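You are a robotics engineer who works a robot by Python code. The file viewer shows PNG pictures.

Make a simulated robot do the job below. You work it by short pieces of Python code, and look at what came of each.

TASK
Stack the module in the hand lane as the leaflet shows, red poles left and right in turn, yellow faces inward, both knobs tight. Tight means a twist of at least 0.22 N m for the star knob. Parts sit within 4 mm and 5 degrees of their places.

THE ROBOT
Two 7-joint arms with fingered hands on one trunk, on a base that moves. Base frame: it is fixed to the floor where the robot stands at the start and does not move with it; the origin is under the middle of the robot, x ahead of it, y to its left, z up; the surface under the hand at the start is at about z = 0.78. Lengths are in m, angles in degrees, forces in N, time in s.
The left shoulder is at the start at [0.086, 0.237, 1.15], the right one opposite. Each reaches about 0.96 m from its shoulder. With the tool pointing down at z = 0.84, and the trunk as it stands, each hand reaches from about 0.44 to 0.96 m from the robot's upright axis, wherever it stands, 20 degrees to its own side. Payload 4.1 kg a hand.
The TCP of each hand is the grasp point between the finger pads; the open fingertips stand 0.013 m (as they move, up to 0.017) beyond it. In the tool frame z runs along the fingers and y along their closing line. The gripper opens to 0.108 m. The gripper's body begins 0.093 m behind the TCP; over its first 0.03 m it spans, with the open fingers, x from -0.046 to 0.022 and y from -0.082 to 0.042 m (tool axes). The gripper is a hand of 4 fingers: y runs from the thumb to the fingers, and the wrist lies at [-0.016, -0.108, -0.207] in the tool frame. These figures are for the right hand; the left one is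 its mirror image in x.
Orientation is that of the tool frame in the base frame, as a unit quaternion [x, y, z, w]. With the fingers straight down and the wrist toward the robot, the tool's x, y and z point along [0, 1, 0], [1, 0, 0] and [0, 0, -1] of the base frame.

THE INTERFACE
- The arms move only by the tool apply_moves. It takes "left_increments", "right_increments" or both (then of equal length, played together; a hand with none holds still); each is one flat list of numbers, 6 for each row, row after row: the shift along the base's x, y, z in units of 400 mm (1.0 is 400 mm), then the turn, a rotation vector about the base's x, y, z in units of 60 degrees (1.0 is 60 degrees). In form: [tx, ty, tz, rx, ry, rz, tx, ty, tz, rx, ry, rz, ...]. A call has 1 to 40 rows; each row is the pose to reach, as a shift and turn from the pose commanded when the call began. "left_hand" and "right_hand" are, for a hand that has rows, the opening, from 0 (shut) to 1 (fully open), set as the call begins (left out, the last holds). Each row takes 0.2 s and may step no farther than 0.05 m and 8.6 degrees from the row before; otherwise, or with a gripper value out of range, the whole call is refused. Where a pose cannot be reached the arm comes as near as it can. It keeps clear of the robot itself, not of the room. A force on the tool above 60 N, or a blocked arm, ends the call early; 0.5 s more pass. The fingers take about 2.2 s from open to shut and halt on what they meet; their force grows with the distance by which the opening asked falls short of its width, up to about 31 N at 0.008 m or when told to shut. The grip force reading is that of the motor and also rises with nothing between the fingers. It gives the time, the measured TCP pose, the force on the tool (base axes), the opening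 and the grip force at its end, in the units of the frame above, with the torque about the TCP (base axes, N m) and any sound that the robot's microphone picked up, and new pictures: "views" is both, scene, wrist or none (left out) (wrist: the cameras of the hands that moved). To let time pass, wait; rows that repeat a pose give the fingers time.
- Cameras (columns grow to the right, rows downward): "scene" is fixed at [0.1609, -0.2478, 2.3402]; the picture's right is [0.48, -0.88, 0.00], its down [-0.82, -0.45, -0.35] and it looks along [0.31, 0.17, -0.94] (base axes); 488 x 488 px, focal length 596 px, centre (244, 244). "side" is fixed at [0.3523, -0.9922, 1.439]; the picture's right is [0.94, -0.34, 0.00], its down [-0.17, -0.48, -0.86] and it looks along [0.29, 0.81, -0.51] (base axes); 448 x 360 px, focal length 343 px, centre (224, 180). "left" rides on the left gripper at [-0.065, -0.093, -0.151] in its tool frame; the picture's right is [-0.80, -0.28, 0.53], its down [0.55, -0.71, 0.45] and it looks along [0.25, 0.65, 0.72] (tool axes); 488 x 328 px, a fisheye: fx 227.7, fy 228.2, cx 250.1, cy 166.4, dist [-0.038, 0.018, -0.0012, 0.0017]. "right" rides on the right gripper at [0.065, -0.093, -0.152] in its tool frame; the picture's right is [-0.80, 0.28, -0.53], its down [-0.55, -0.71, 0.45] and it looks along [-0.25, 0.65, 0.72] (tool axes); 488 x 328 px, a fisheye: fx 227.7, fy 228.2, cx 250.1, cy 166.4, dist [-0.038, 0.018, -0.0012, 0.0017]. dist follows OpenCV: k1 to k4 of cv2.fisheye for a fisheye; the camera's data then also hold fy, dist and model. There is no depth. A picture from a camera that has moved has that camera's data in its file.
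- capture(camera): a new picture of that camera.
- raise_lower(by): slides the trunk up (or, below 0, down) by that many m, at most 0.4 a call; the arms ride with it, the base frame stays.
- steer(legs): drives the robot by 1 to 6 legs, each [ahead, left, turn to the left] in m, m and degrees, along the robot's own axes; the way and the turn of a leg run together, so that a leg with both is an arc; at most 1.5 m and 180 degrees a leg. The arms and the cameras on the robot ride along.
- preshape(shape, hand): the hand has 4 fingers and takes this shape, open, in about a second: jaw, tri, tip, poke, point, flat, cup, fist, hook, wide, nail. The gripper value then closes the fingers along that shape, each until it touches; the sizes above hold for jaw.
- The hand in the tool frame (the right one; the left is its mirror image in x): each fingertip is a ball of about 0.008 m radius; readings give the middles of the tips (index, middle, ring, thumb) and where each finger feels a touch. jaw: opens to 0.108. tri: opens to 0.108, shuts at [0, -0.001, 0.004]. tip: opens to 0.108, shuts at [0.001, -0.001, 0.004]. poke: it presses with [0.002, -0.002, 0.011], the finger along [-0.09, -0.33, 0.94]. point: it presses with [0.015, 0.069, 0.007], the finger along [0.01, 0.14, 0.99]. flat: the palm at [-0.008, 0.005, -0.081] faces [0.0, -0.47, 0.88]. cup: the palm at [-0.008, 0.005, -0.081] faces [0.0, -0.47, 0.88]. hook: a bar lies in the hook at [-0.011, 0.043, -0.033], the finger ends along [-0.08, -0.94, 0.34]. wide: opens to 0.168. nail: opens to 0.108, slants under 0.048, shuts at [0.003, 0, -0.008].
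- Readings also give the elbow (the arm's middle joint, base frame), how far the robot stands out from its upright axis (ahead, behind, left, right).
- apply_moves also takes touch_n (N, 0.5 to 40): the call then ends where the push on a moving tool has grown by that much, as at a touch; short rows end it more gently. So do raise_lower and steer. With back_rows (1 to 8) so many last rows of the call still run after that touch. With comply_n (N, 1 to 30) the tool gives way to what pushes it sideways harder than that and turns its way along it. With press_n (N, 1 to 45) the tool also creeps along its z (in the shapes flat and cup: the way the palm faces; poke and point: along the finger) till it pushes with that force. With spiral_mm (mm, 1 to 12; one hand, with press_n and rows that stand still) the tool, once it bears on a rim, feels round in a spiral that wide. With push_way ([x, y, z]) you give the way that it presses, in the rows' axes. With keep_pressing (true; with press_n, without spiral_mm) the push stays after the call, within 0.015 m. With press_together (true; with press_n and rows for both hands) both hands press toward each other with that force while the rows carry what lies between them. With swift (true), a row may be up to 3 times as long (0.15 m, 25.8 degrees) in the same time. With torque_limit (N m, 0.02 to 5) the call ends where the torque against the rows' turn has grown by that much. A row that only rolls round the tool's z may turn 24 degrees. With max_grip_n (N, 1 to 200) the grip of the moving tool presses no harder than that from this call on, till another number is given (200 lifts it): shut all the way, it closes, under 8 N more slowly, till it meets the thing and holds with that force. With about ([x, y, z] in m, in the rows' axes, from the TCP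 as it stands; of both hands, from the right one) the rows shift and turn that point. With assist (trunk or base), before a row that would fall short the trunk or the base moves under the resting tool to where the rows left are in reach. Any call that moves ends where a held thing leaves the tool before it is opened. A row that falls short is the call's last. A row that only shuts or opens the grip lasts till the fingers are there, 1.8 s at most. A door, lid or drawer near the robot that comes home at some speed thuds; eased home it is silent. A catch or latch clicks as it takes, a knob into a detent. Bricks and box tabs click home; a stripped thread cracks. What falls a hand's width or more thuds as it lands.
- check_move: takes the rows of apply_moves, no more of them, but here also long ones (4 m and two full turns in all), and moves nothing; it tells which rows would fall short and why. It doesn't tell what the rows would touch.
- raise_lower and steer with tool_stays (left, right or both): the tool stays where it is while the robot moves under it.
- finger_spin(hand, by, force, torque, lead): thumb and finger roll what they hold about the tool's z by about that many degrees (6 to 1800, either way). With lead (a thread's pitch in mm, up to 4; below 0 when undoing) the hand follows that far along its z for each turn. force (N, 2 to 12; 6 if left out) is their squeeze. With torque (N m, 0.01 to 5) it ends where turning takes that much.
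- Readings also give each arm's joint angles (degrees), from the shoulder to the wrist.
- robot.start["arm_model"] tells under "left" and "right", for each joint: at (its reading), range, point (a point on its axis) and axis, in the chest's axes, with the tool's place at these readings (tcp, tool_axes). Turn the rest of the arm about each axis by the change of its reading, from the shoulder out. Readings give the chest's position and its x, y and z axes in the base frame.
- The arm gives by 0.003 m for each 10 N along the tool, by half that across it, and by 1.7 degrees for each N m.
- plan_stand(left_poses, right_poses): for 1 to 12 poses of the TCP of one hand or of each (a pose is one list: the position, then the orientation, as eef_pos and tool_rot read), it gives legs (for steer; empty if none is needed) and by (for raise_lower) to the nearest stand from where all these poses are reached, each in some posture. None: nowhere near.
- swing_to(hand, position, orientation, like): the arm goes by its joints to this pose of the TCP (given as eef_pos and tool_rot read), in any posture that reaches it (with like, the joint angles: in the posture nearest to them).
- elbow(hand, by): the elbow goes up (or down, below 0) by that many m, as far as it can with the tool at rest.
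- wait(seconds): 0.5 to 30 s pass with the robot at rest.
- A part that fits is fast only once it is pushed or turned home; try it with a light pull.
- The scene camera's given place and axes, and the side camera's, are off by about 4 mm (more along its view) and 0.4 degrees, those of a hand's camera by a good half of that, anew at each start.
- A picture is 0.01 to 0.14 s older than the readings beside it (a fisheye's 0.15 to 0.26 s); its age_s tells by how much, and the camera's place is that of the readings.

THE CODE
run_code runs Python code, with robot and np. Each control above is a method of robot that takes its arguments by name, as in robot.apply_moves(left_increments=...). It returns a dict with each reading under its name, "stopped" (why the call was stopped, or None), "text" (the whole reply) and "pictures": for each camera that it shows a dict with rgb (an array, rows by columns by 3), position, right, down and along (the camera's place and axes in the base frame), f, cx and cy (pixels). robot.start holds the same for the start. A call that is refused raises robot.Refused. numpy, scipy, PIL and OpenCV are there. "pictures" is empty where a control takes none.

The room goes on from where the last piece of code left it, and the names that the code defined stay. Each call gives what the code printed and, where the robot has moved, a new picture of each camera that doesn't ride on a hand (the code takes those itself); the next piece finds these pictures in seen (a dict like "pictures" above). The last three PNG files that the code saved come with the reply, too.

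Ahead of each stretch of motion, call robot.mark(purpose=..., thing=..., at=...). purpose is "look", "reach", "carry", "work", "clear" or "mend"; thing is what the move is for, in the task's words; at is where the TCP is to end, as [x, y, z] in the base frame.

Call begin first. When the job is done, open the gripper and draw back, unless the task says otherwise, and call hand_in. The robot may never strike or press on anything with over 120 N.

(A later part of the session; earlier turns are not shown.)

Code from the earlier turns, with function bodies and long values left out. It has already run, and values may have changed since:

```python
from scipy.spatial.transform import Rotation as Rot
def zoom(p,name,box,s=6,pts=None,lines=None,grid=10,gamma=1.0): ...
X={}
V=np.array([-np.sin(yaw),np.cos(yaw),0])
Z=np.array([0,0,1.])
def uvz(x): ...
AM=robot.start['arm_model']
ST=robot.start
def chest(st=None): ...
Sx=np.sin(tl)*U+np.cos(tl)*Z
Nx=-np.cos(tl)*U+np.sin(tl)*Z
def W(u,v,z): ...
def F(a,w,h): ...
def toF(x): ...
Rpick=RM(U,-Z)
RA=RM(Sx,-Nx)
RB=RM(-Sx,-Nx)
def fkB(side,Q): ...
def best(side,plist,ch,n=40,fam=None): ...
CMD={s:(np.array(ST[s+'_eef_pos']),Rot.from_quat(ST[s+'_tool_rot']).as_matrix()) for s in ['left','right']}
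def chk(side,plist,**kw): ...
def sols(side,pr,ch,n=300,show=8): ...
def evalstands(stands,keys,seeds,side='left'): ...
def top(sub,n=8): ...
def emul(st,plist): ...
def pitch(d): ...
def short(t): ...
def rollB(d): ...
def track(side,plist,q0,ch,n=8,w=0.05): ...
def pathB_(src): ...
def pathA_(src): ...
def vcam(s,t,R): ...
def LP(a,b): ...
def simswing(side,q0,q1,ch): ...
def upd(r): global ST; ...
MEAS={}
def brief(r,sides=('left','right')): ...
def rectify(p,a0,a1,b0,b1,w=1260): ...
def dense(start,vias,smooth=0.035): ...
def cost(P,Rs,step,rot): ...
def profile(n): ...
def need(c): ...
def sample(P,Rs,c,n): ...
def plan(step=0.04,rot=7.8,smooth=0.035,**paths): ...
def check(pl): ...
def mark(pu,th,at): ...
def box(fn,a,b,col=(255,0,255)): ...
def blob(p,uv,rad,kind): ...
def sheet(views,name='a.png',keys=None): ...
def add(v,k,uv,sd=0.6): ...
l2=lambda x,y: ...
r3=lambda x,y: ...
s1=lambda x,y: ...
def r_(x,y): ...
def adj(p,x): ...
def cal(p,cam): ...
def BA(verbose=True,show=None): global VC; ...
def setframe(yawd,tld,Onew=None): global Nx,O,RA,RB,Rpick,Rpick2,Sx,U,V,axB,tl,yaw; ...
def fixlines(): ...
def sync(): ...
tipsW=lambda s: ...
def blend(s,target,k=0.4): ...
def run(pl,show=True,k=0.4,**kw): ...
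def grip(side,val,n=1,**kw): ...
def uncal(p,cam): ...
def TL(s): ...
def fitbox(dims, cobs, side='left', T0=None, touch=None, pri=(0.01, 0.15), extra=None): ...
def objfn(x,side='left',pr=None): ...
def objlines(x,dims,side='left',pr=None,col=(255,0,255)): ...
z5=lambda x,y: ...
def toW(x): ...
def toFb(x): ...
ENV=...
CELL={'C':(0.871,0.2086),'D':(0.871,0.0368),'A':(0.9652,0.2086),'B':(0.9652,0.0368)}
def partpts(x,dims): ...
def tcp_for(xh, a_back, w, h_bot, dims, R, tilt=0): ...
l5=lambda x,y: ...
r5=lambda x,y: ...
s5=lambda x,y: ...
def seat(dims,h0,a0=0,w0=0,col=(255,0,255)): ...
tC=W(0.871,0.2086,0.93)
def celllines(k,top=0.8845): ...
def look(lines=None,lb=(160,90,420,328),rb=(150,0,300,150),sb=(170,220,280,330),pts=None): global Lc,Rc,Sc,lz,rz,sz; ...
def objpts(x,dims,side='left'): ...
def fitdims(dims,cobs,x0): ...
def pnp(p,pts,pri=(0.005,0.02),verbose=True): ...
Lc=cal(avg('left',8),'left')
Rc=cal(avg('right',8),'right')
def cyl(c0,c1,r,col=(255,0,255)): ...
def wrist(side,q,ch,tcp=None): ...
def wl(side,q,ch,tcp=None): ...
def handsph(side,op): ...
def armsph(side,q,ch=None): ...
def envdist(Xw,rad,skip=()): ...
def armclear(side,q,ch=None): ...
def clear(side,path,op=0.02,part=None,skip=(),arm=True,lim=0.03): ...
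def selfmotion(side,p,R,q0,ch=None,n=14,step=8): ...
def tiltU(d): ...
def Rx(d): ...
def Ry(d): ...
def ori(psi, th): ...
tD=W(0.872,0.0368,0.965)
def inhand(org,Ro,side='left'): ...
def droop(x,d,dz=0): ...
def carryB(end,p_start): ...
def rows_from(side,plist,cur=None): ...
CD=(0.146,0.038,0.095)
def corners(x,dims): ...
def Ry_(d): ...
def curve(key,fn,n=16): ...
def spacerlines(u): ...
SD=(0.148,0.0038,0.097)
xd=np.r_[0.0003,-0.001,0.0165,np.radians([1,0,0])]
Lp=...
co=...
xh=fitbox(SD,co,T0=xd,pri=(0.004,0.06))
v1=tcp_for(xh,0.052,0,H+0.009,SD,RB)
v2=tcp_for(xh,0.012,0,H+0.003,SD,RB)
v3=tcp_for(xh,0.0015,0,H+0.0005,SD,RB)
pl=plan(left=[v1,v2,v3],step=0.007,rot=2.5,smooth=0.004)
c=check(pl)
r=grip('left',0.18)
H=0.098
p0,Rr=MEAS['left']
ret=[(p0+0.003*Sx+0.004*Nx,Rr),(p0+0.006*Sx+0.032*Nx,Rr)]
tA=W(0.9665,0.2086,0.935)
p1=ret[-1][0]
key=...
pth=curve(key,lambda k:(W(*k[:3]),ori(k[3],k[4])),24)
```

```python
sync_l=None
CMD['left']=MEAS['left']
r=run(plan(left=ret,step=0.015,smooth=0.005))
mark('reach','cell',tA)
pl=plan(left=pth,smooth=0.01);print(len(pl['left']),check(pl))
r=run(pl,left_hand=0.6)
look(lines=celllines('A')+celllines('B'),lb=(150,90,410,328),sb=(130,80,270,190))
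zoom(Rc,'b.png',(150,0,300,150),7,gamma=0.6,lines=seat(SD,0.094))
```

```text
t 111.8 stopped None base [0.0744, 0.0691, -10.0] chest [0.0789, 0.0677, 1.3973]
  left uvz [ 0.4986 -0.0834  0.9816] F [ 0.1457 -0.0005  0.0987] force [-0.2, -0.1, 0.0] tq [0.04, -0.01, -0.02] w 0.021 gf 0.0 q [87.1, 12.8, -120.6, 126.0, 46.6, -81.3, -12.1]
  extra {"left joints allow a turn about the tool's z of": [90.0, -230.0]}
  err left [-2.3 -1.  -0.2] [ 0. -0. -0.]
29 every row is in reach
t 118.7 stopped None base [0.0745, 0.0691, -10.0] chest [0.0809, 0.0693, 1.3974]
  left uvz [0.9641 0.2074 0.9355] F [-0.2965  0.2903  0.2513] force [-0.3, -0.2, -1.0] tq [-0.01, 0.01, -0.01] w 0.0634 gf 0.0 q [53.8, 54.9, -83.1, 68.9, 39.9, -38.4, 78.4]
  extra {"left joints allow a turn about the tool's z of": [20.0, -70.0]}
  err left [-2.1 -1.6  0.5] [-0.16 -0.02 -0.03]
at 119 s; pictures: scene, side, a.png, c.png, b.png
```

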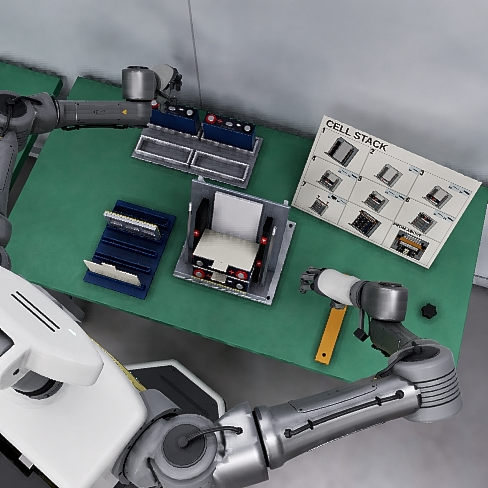

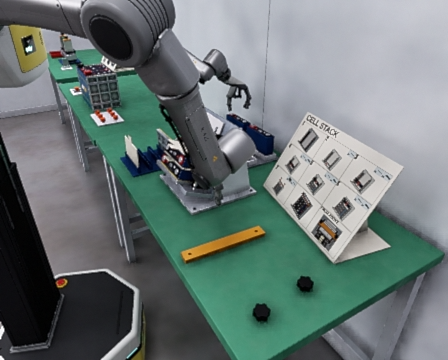

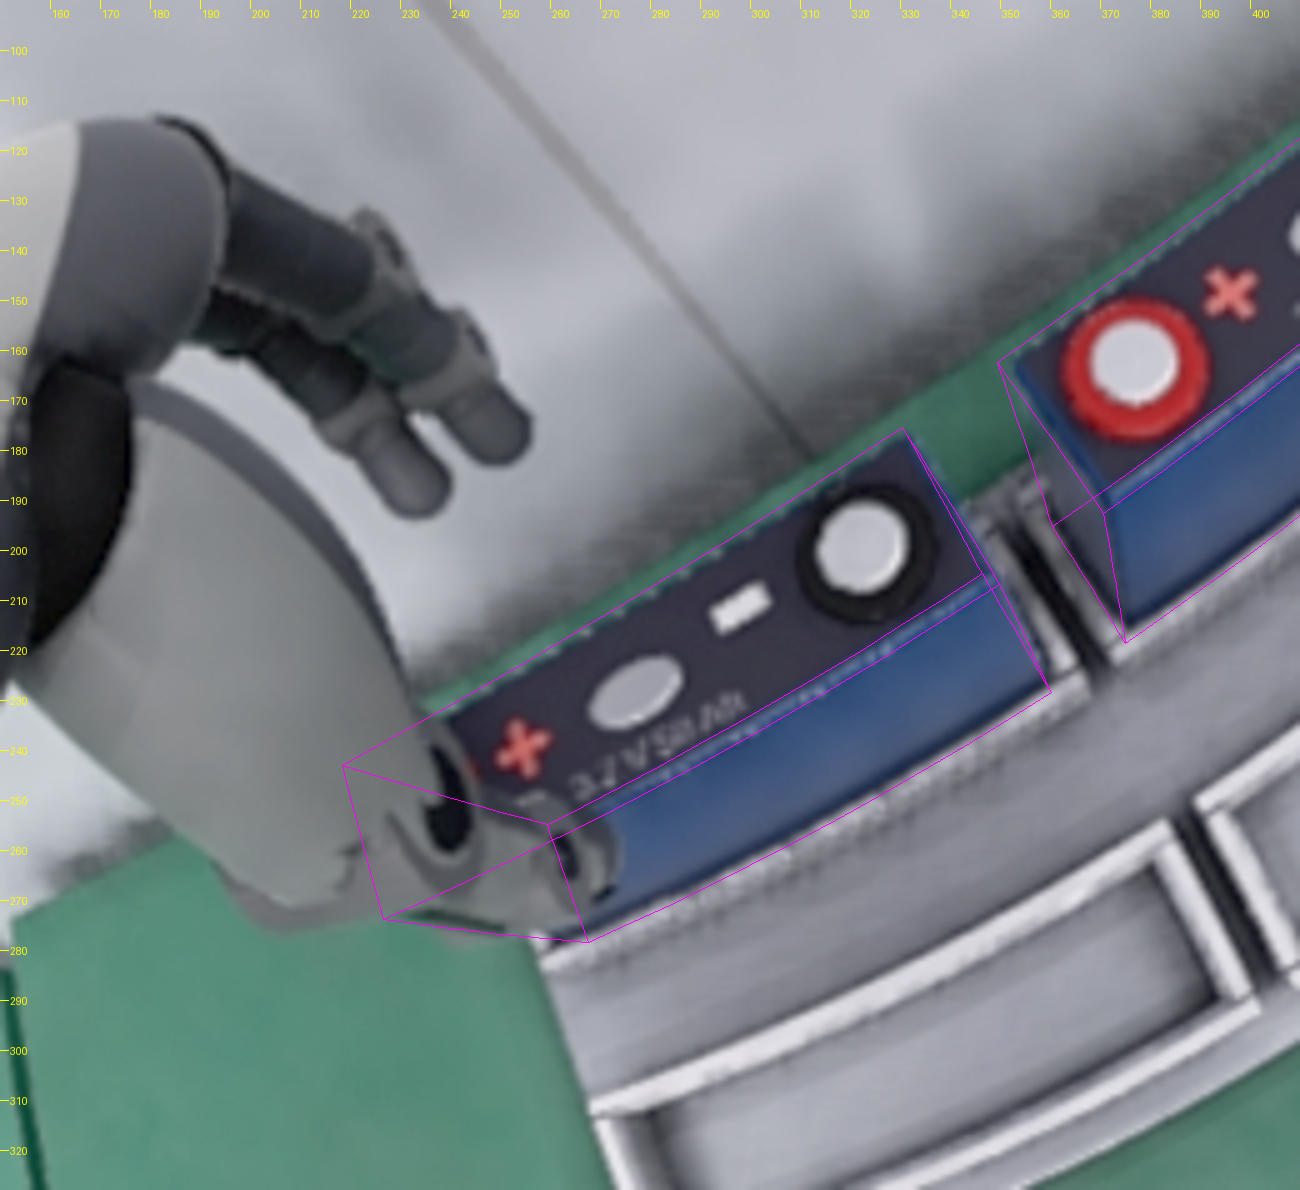

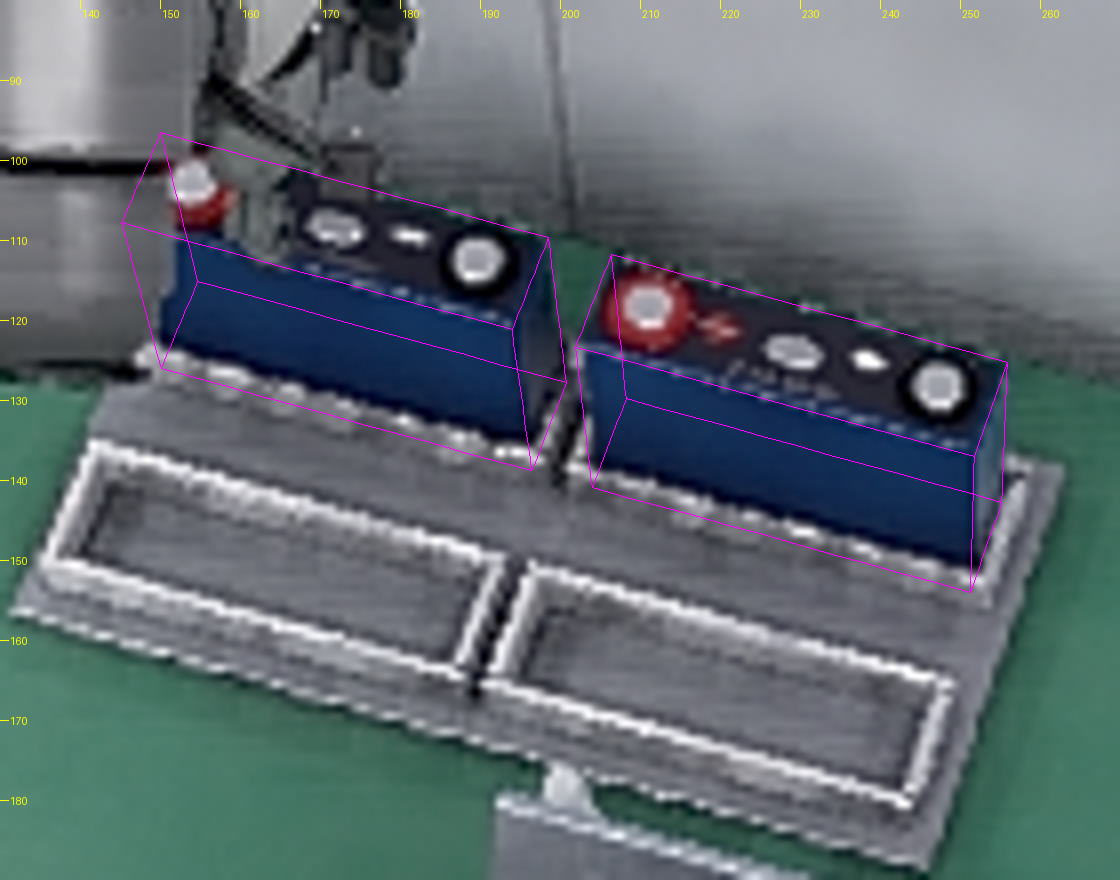

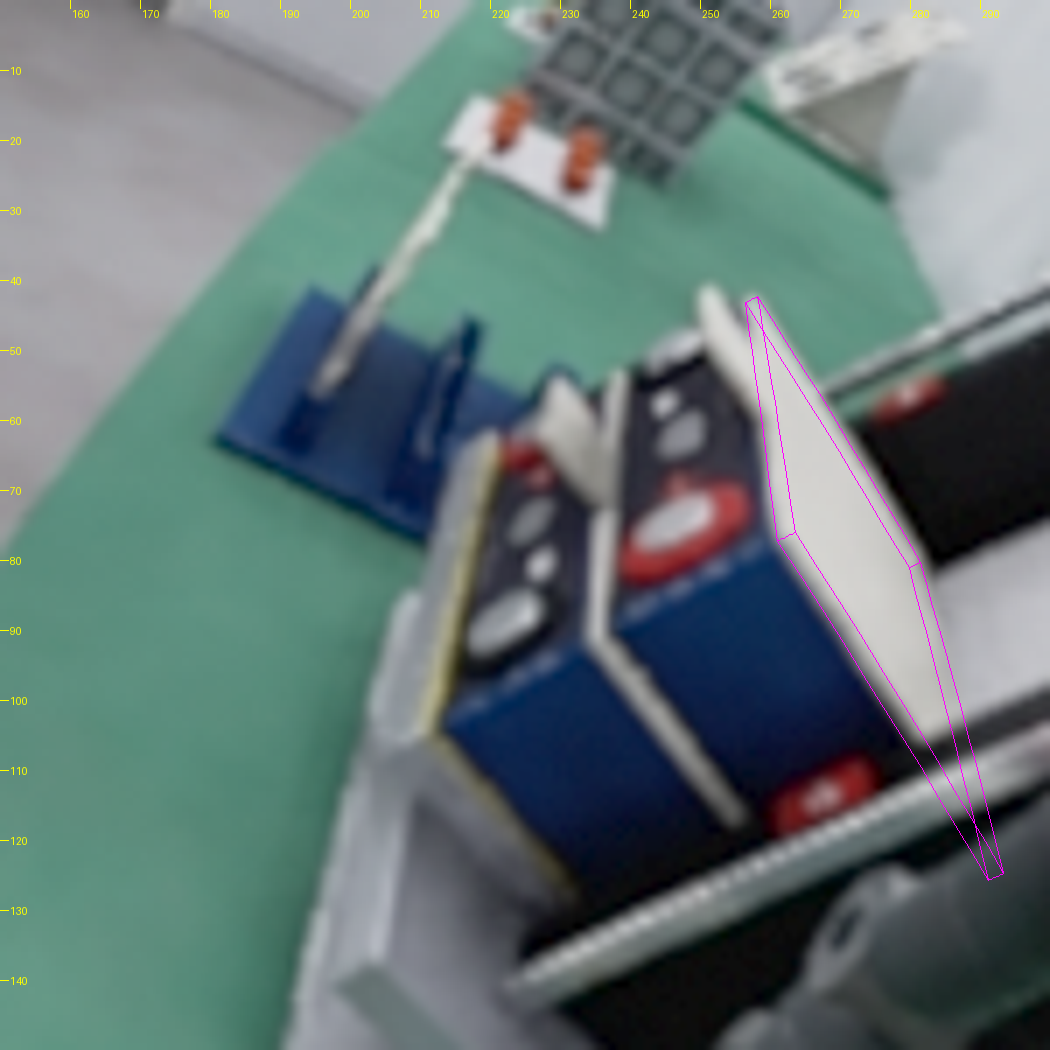

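```python
tg=W(0.9675,0.2086,0.8725)
mark('reach','cell',tg)
r=run(plan(left=[(W(0.9675,0.2086,0.91),Rpick),(tg,Rpick)],step=0.025,smooth=0.005))
print(uvz(tipsW('left').T).T if False else [uvz(t).round(4) for t in tipsW('left')])
look(lines=celllines('A')+celllines('B'),lb=(150,60,440,328),sb=(130,80,270,190))
```

```text
t 120.0 stopped None base [0.0745, 0.0692, -10.0] chest [0.0809, 0.0692, 1.3974]
  left uvz [0.9676 0.2083 0.8735] F [-0.3256  0.2912  0.1965] force [-0.3, 0.2, 0.4] tq [0.02, 0.04, 0.03] w 0.0634 gf 0.1 q [50.3, 47.0, -82.8, 55.8, 38.8, -32.0, 76.5]
  extra {"left joints allow a turn about the tool's z of": [20.0, -50.0]}
  err left [ 0.2 -0.3  1. ] [-0.25  0.06 -0.03]
[array([1.008 , 0.1987, 0.8683]), array([1.0079, 0.2183, 0.8697]), array([0.9595, 0.2359, 0.9329]), array([0.9279, 0.2122, 0.871 ])]
at 120 s; pictures: scene, side, a.png, b.png, c.png
```

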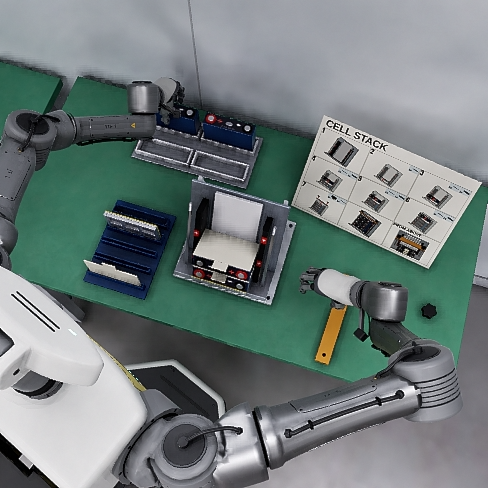

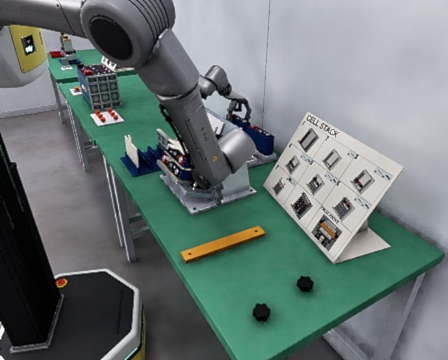

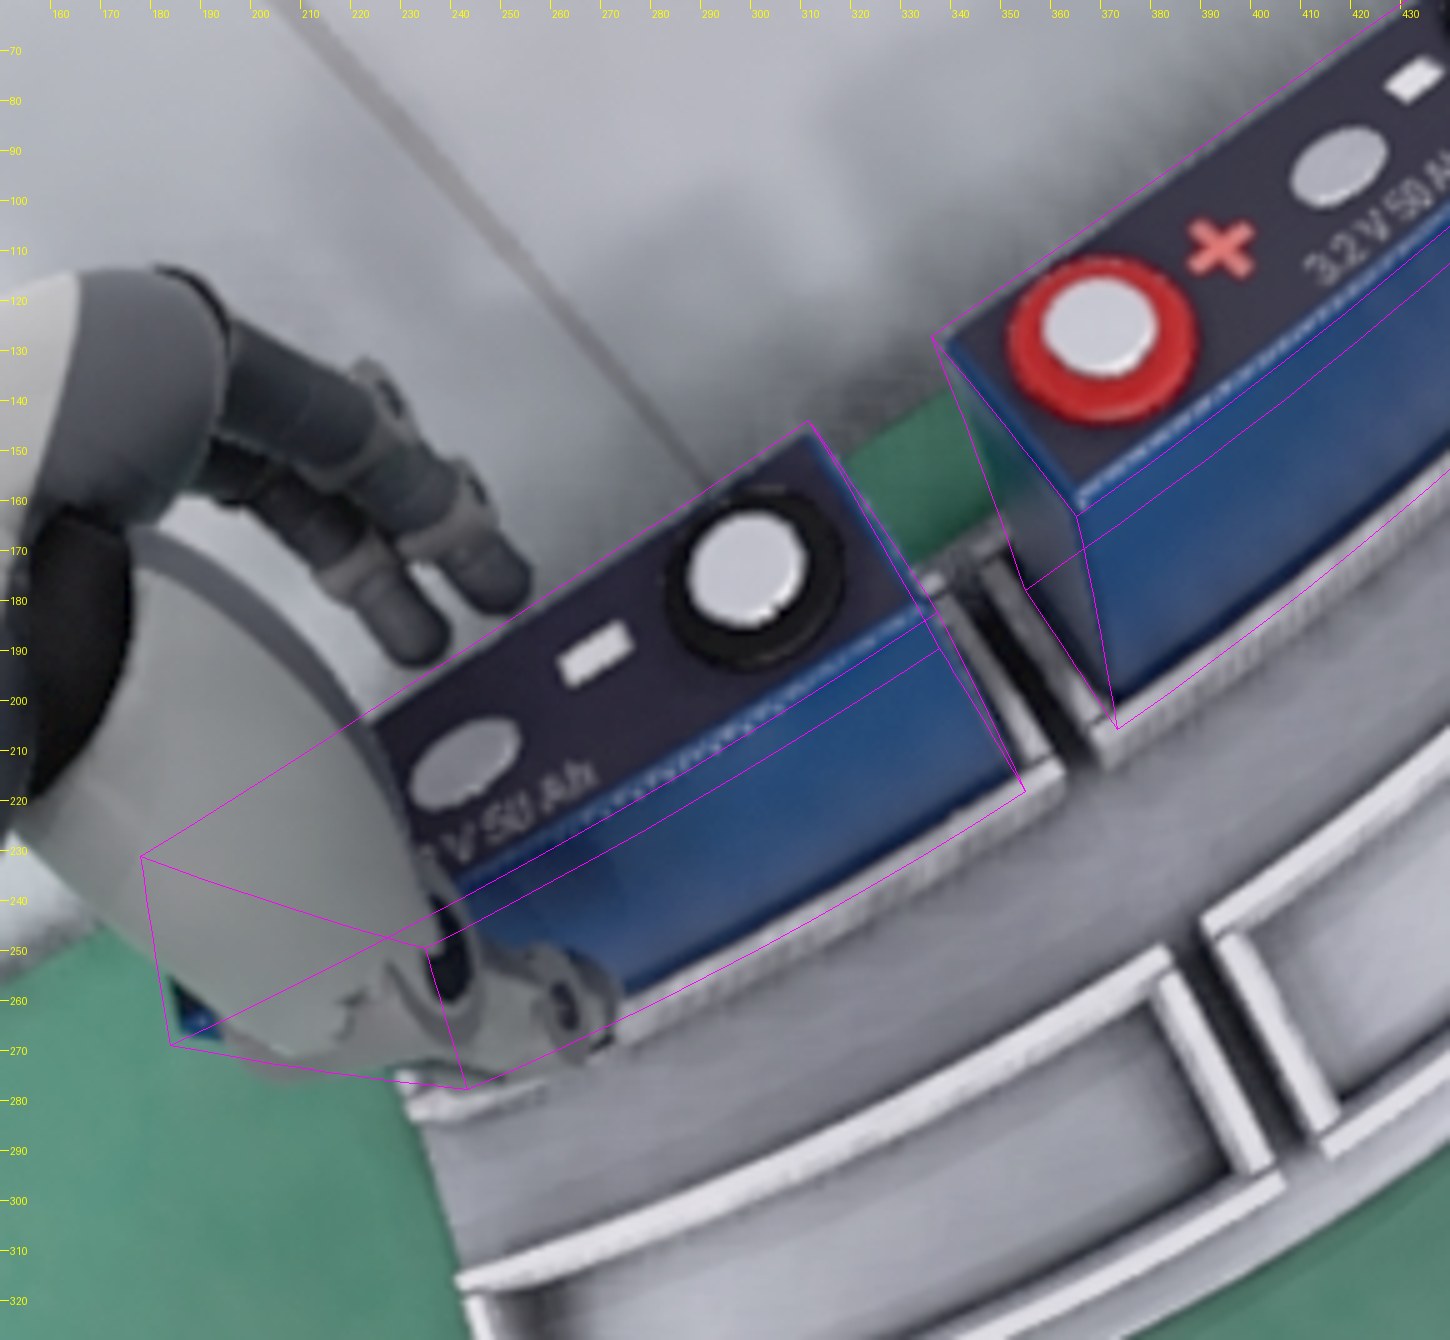

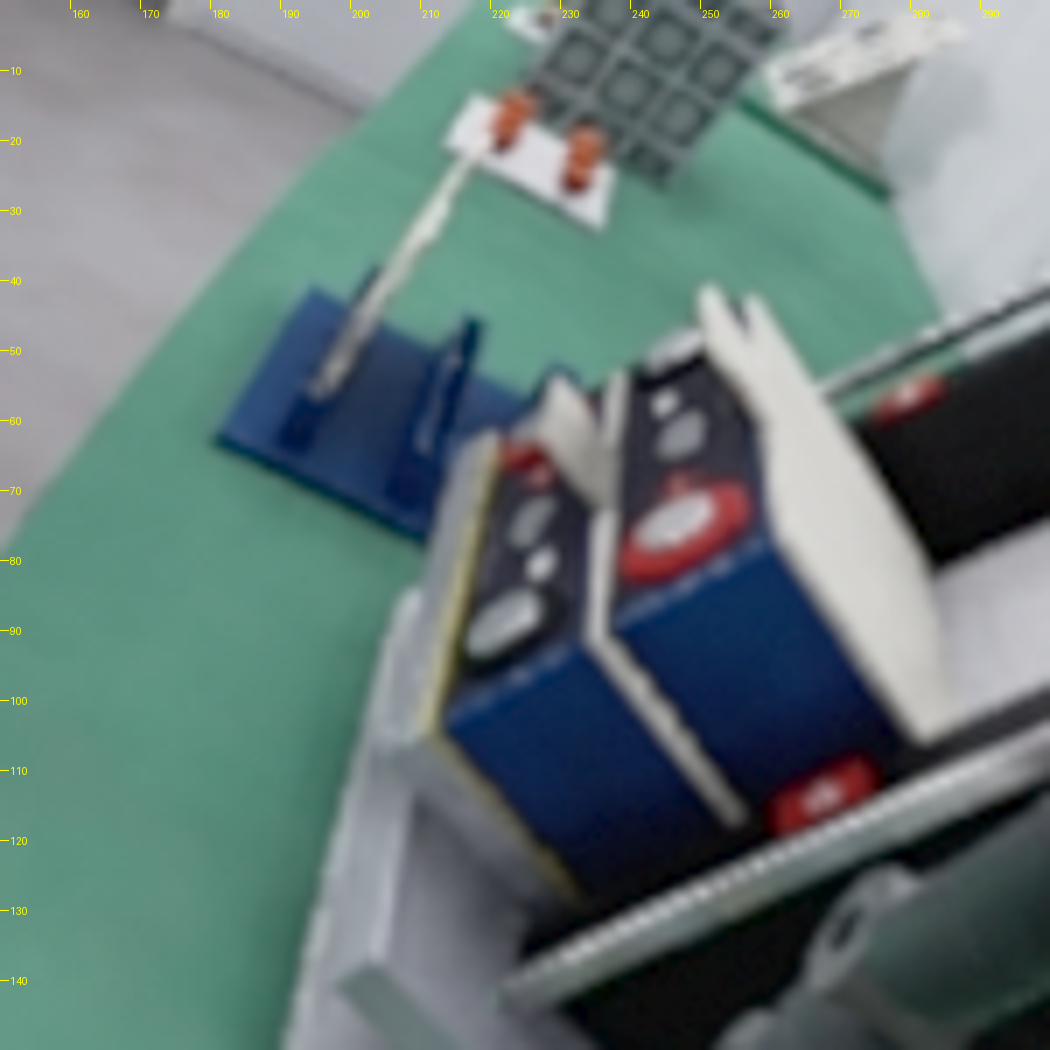

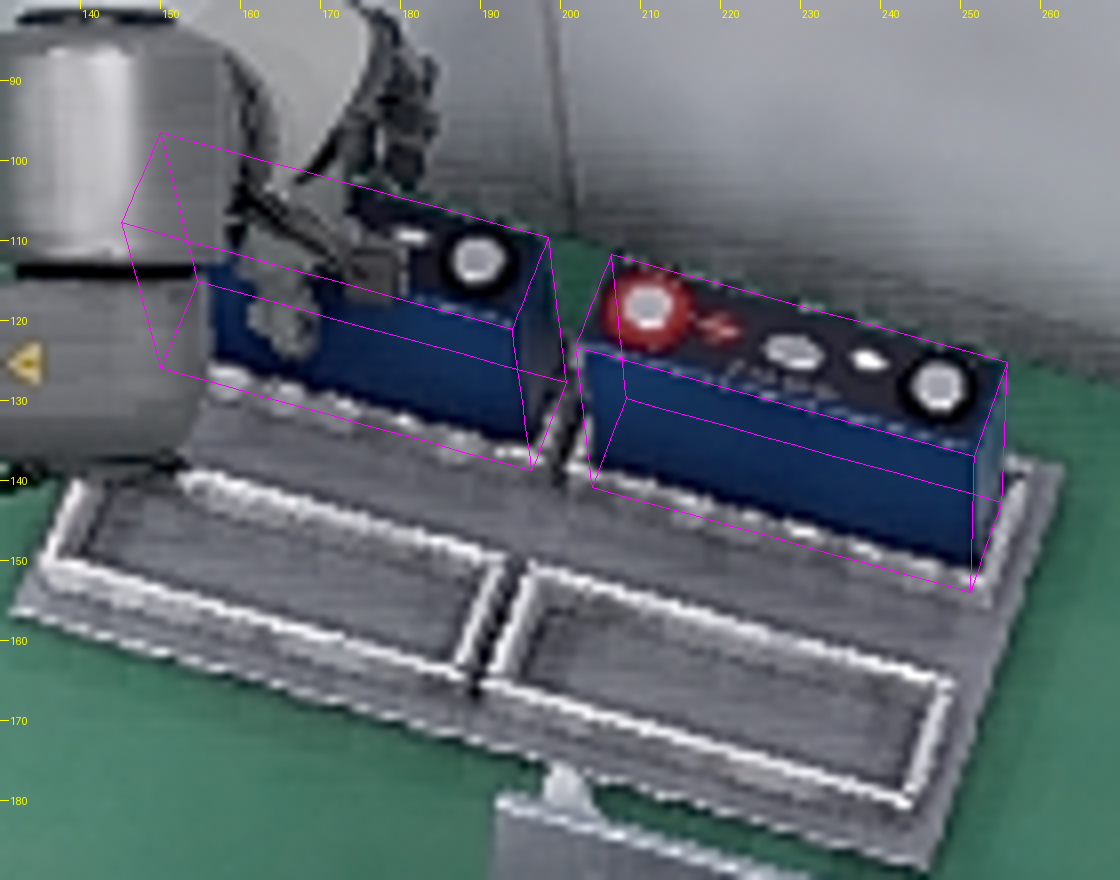

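```python
mark('carry','cell',F(0.145,0,0.135))
r=grip('left',0.0,max_grip_n=200)
xh=inhand(W(0.9655,0.2086,0.8835),Rpick);print(xh)
ENV.pop('A',None)
xd=droop(xh,4)
end=tcp_for(xd,0.065,0,H+0.018,CD,RA);print(toF(end[0]))
p0=MEAS['left'][0]
pth=[(p0+0.05*Z,Rpick),(W(0.93,0.2086,0.99),Rpick),(W(0.72,0.208,1.03),pitch(6)@Rpick),(W(0.56,0.2,1.06),pitch(28)@Rpick),(F(0.19,0.15,0.15),pitch(-12)@RA),(F(0.178,0.03,0.142),end[1]),end]
print(clear('left',pth,op=0.038,part=(xh,CD),skip=('tray',)))
for t in track('left',pth,ST['left_joint angles'],chest(),n=4): print(t)
print(np.degrees(Rot.from_matrix(pitch(65.3)@Rpick@RA.T).as_rotvec()))
```

```text
t 122.1 stopped None base [0.0745, 0.0692, -10.0] chest [0.0809, 0.0692, 1.3974]
  left uvz [0.9658 0.2065 0.8715] F [-0.3247  0.2894  0.1939] force [-0.3, 0.2, 0.1] tq [-0.01, 0.04, -0.02] w 0.0287 gf 31.3 q [50.1, 47.0, -82.8, 55.8, 38.6, -32.0, 76.7]
  extra {'left_mean force': [0.18, 0.2, 0.22], 'left_touch': [[-0.009, 0.0179, 0.0037], [0.0103, 0.0179, 0.0036], None, [0.0021, -0.0208, 0.0033]], 'right_mean force': [-0.03, -0.07, 0.17], "left joints allow a turn about the tool's z of": [20.0, -50.0]}
  tips [[-0.0096, 0.0219, 0.0039], [0.0101, 0.0233, 0.0045], [0.0262, -0.0071, -0.0656], [0.0014, -0.0269, 0.0028]]
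[ 0.0021 -0.0003 -0.012  -0.0003  0.0028 -0.0005]
[ 0.148  -0.0021  0.1361]
{'hand-tab2': (15.0, 1.0), 'part-table': (8.8, 0.0), 'part-gL': (20.8, 1.0), 'part-gR': (21.2, 1.0), 'part-rodL': (27.4, 0.99), 'part-B': (24.9, 0.05), 'part-stack': (19.6, 0.8), 'part-tab2': (20.7, 1.0), 'q_end': [11.0, 11.0, -76.0, 86.0, -91.0, -100.0, 100.0], 'minmargin': 0}
(array([ 53.,  52., -82.,  64.,  41., -37.,  76.]), 56, np.float64(0.0), array([0.59, 0.38, 1.27]))
(array([ 54.,  63., -80.,  84.,  39., -46.,  81.]), 60, np.float64(0.0), array([0.58, 0.43, 1.32]))
(array([ 39.,  79., -79., 129.,  10., -69., 107.]), 15, np.float64(0.0), array([0.5 , 0.53, 1.35]))
(array([  19.,   69.,  -89.,  144.,  -40., -103.,  112.]), 0, np.float64(0.011), array([0.45, 0.54, 1.24]))
(array([   7.,   32.,  -85.,  120.,  -80., -109.,   92.]), 3, np.float64(0.0), array([0.35, 0.4 , 1.06]))
(array([   7.,   14.,  -77.,   94.,  -95., -100.,   96.]), 10, np.float64(0.0), array([0.31, 0.29, 1.02]))
(array([  7.,   9., -71.,  86., -96., -94., 100.]), 17, np.float64(0.0), array([0.3 , 0.26, 1.02]))
[-0.  0.  0.]
at 122 s; pictures: scene, side
```

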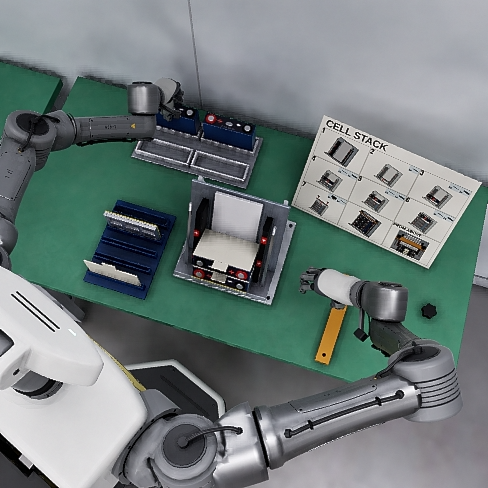

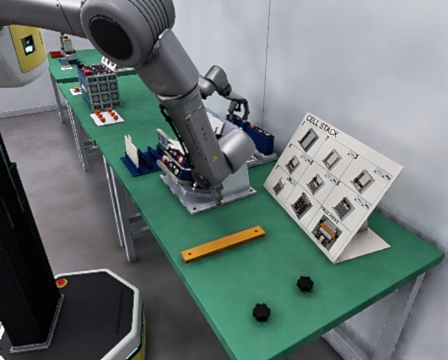

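```python
print(AM['left']['range'])
def carryA(keys,n=22):
    return curve(keys,lambda k:(W(*k[:3]),pitch(k[3])@Rpick),n)
e=uvz(end[0]);the=np.degrees(Rot.from_matrix(end[1]@Rpick.T).as_rotvec())@(-V);print(e,the)
s=uvz(p0)
cands={
 'a':[[*s,0],[s[0],s[1],0.92,0],[0.93,0.2086,0.975,6],[0.76,0.208,0.99,28],[0.59,0.195,0.99,50],[0.50,0.12,1.01,62],[0.482,0.0,1.025,the],[0.49,-0.07,1.025,the],[*e,the]],
 'b':[[*s,0],[s[0],s[1],0.92,0],[0.93,0.2086,0.975,3],[0.76,0.208,1.0,16],[0.59,0.195,1.0,38],[0.50,0.12,1.015,55],[0.482,0.0,1.025,64],[0.49,-0.07,1.025,the],[*e,the]],
}
for k,c in cands.items():
    pth=carryA(c,24)
    print(k,clear('left',pth,op=0.038,part=(xh,CD),skip=('tray','table'),lim=0.04))
    for t in track('left',pth[1::2],ST['left_joint angles'],chest(),n=3): print('  ',t)
    print(chk('left',pth))
```

```text
[[-66.0, 170.0], [-23.0, 147.0], [-147.0, 147.0], [2.0, 144.0], [-164.0, 164.0], [-115.0, 115.0], [-172.0, 172.0]]
[ 0.5121 -0.085   1.0166] 69.28456045636386
a {'hand-wall': (38.7, 0.0), 'hand-stack': (35.7, 1.0), 'hand-tab2': (14.3, 1.0), 'part-gL': (20.4, 1.0), 'part-gR': (20.2, 1.0), 'part-rodL': (25.6, 0.77), 'part-rodR': (30.4, 1.0), 'part-B': (24.8, 0.02), 'part-stack': (12.5, 0.82), 'part-tab2': (17.7, 0.88), 'q_end': [0.0, 7.0, -63.0, 86.0, -104.0, -86.0, 101.0], 'minmargin': 15}
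   (array([ 52.,  50., -82.,  61.,  40., -35.,  76.]), 56, np.float64(0.0), array([0.59, 0.37, 1.26]))
   (array([ 53.,  55., -81.,  69.,  38., -39.,  78.]), 62, np.float64(0.0), array([0.59, 0.39, 1.29]))
   (array([ 49.,  62., -78.,  84.,  25., -45.,  89.]), 60, np.float64(0.0), array([0.57, 0.44, 1.3 ]))
   (array([ 34.,  68., -73., 106.,  -7., -60., 110.]), 38, np.float64(0.0), array([0.51, 0.5 , 1.28]))
   (array([ 19.,  66., -76., 118., -39., -81., 120.]), 26, np.float64(0.0), array([0.45, 0.52, 1.23]))
   (array([  8.,  57., -81., 116., -65., -97., 119.]), 18, np.float64(0.0), array([0.39, 0.52, 1.17]))
   (array([   1.,   46.,  -80.,  113.,  -82., -102.,  111.]), 13, np.float64(0.0), array([0.34, 0.48, 1.11]))
   (array([  -1.,   33.,  -76.,  107.,  -93., -100.,  104.]), 14, np.float64(0.0), array([0.31, 0.42, 1.06]))
   (array([  0.,  20., -73.,  98., -99., -96.,  99.]), 17, np.float64(0.0), array([0.28, 0.34, 1.03]))
   (array([   1.,   12.,  -70.,   92., -101.,  -93.,   98.]), 20, np.float64(0.0), array([0.27, 0.29, 1.02]))
   (array([   1.,    8.,  -67.,   89., -102.,  -91.,   99.]), 23, np.float64(0.0), array([0.27, 0.27, 1.02]))
   (array([   2.,    7.,  -65.,   86., -102.,  -89.,  101.]), 25, np.float64(0.0), array([0.27, 0.26, 1.02]))
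every row is in reach
left fingertips at the last pose, as now bent (base frame): [[0.532, 0.006, 1.036], [0.528, 0.025, 1.037], [0.45, 0.027, 1.033], [0.512, 0.014, 0.991]]
b {'hand-wall': (38.7, 0.0), 'hand-stack': (36.6, 1.0), 'hand-tab2': (15.1, 1.0), 'part-gL': (21.3, 1.0), 'part-gR': (21.2, 1.0), 'part-rodL': (26.1, 0.76), 'part-rodR': (30.9, 1.0), 'part-B': (24.8, 0.02), 'part-stack': (5.2, 0.81), 'part-tab2': (11.4, 0.88), 'q_end': [1.0, 7.0, -64.0, 86.0, -103.0, -88.0, 101.0], 'minmargin': 12}
   (array([ 52.,  50., -82.,  61.,  40., -35.,  76.]), 56, np.float64(0.0), array([0.59, 0.37, 1.26]))
   (array([ 53.,  55., -81.,  69.,  39., -39.,  78.]), 62, np.float64(0.0), array([0.59, 0.39, 1.29]))
   (array([ 51.,  62., -79.,  83.,  31., -45.,  85.]), 61, np.float64(0.0), array([0.57, 0.43, 1.31]))
   (array([ 40.,  71., -76., 108.,   9., -58., 103.]), 36, np.float64(0.0), array([0.53, 0.5 , 1.31]))
   (array([ 26.,  72., -78., 125., -20., -77., 116.]), 19, np.float64(0.0), array([0.48, 0.53, 1.28]))
   (array([ 13.,  62., -84., 127., -51., -96., 116.]), 16, np.float64(0.0), array([0.42, 0.52, 1.2 ]))
   (array([   5.,   48.,  -84.,  121.,  -73., -104.,  108.]), 11, np.float64(0.0), array([0.37, 0.49, 1.12]))
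   (array([   2.,   34.,  -80.,  112.,  -86., -102.,  100.]), 11, np.float64(0.0), array([0.32, 0.42, 1.06]))
   (array([  2.,  21., -75., 102., -93., -98.,  96.]), 14, np.float64(0.0), array([0.3 , 0.34, 1.03]))
   (array([  3.,  12., -72.,  92., -98., -95.,  98.]), 18, np.float64(0.0), array([0.28, 0.29, 1.02]))
   (array([   3.,    9.,  -69.,   88., -100.,  -93.,   99.]), 21, np.float64(0.0), array([0.28, 0.27, 1.02]))
   (array([   3.,    8.,  -66.,   86., -100.,  -90.,  101.]), 23, np.float64(0.0), array([0.28, 0.26, 1.02]))
every row is in reach
left fingertips at the last pose, as now bent (base frame): [[0.532, 0.006, 1.036], [0.528, 0.025, 1.037], [0.45, 0.027, 1.033], [0.512, 0.014, 0.991]]
at 122 s; pictures: scene, side
```

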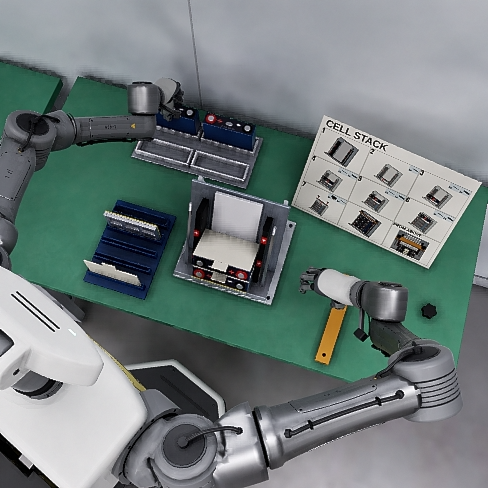

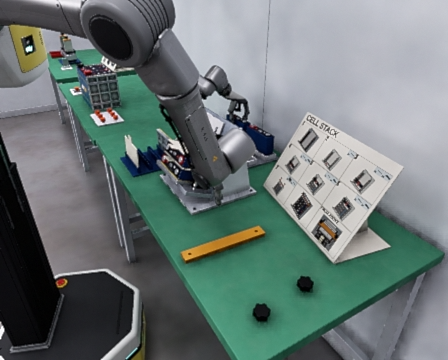

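```python
c=[[*s,0],[s[0],s[1],0.92,0],[0.93,0.2086,0.975,6],[0.76,0.208,0.995,27],[0.59,0.195,1.0,49],[0.50,0.12,1.025,62],[0.482,0.0,1.042,the],[0.492,-0.072,1.038,the],[*e,the]]
pth=carryA(c,32);pth[-1]=end
cl=clear('left',pth,op=0.038,part=(xd,CD),skip=('tray','table'),lim=0.035);print(cl)
pl=plan(left=pth,step=0.034,rot=6.5,smooth=0.008);print(len(pl['left']),check(pl))
print([uvz(p).round(3).tolist() for p,R in pl['left'][:6]])
```

```text
{'hand-tab2': (14.3, 1.0), 'part-gL': (21.4, 1.0), 'part-gR': (21.4, 1.0), 'part-rodL': (30.7, 1.0), 'part-rodR': (30.7, 1.0), 'part-B': (24.8, 0.01), 'part-stack': (18.0, 1.0), 'part-tab2': (18.0, 1.0), 'q_end': [-1.0, 6.0, -61.0, 86.0, -106.0, -85.0, 102.0], 'minmargin': 16}
26 every row is in reach
[[0.966, 0.207, 0.884], [0.966, 0.207, 0.909], [0.959, 0.207, 0.942], [0.939, 0.208, 0.968], [0.908, 0.209, 0.98], [0.875, 0.208, 0.986]]
at 122 s; pictures: scene, side
```

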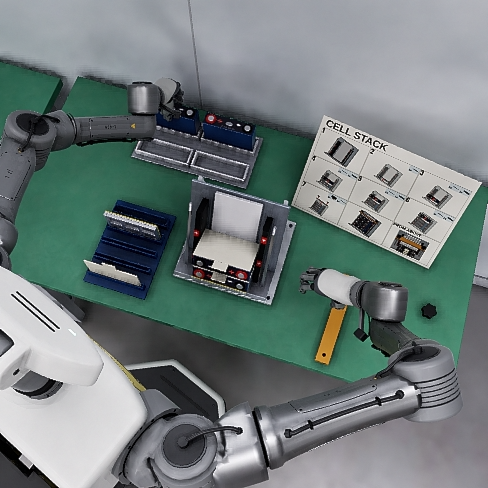

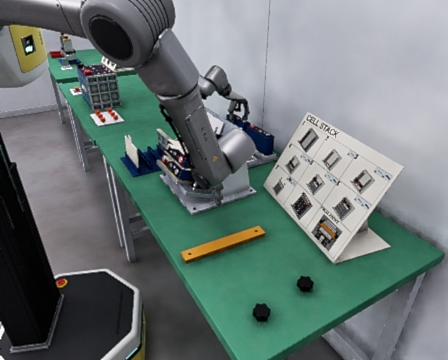

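```python
mark('carry','cell',end[0])
r=run(pl)
print(r['left_touch'] if 'left_touch' in r else None, r['left_fingertips'])
LM=['dotL1','dotL3','dotR2','dotR4','rodLtop','rodRtop','floorFL','floorFR','whiteTL','gRin']
print([k for k in X])
look(lines=objlines(xd,CD)+seat(SD,0.094,col=(0,255,255)),pts=np.array([X[k] for k in LM]),lb=(160,60,440,328),rb=(180,0,330,150))
```

```text
t 127.8 stopped None base [0.0745, 0.0692, -10.0] chest [0.0797, 0.0678, 1.398]
  left uvz [ 0.5113 -0.0845  1.0162] F [ 0.1486 -0.0016  0.1354] force [0.0, -0.1, -12.0] tq [-0.07, 0.36, -0.05] w 0.0256 gf 31.1 q [5.4, 8.8, -69.5, 86.3, -97.8, -93.5, 99.9]
  extra {'left_touch': [[-0.0083, 0.0155, 0.0041], [0.0099, 0.0162, 0.0047], None, [0.0025, -0.0239, 0.0027]], "left joints allow a turn about the tool's z of": [170.0, -50.0]}
  err left [-0.8  0.3 -0.4] [-0.24  0.4   0.44]
[[-0.0083, 0.0155, 0.0041], [0.0099, 0.0162, 0.0047], None, [0.0025, -0.0239, 0.0027]] [[-0.0088, 0.0208, 0.0036], [0.0092, 0.0208, 0.0046], [0.0267, -0.0033, -0.0712], [0.0022, -0.0281, 0.0031]]
['Ar', 'Ab', 'Br', 'Bb', 'Cr', 'Cb', 'Dr', 'Db', 'dotL1', 'dotL3', 'dotR2', 'dotR4', 'rodLtop', 'rodLbot', 'rodRtop', 'rodRbot', 'floorFL', 'floorFR', 'whiteTL', 'whiteTR', 'whiteBL', 'whiteBR', 'gLtopfront', 'gLbotfront', 'gRbotfront', 'E2L', 'E2R', 'E1L', 'E1R', 'S3L', 'S3R', 'S2L', 'S2R', 'S1L', 'S1R', 'rackFL', 'rackFR', 'trayFL', 'holeN', 'holeF', 'barNL', 'barNR', 'barFL', 'barFR', 'knobF', 'knobN', 'boltFL', 'boltBL', 'boltFR', 'boltBR', 'E1fl', 'E1fr', 'E1nl', 'E1nr', 'E2fl', 'E2fr', 'E2nl', 'E2nr', 'backTR', 'Pblt', 'Pbrt', 'Pflt', 'Pfrb', 'Pfrt', 'floorFRb', 'gRin', 'S1tL', 'S1tR', 'S2tL', 'S2tR', 'S3tL', 'S3tR']
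at 128 s; pictures: scene, side, a.png, b.png, c.png
```

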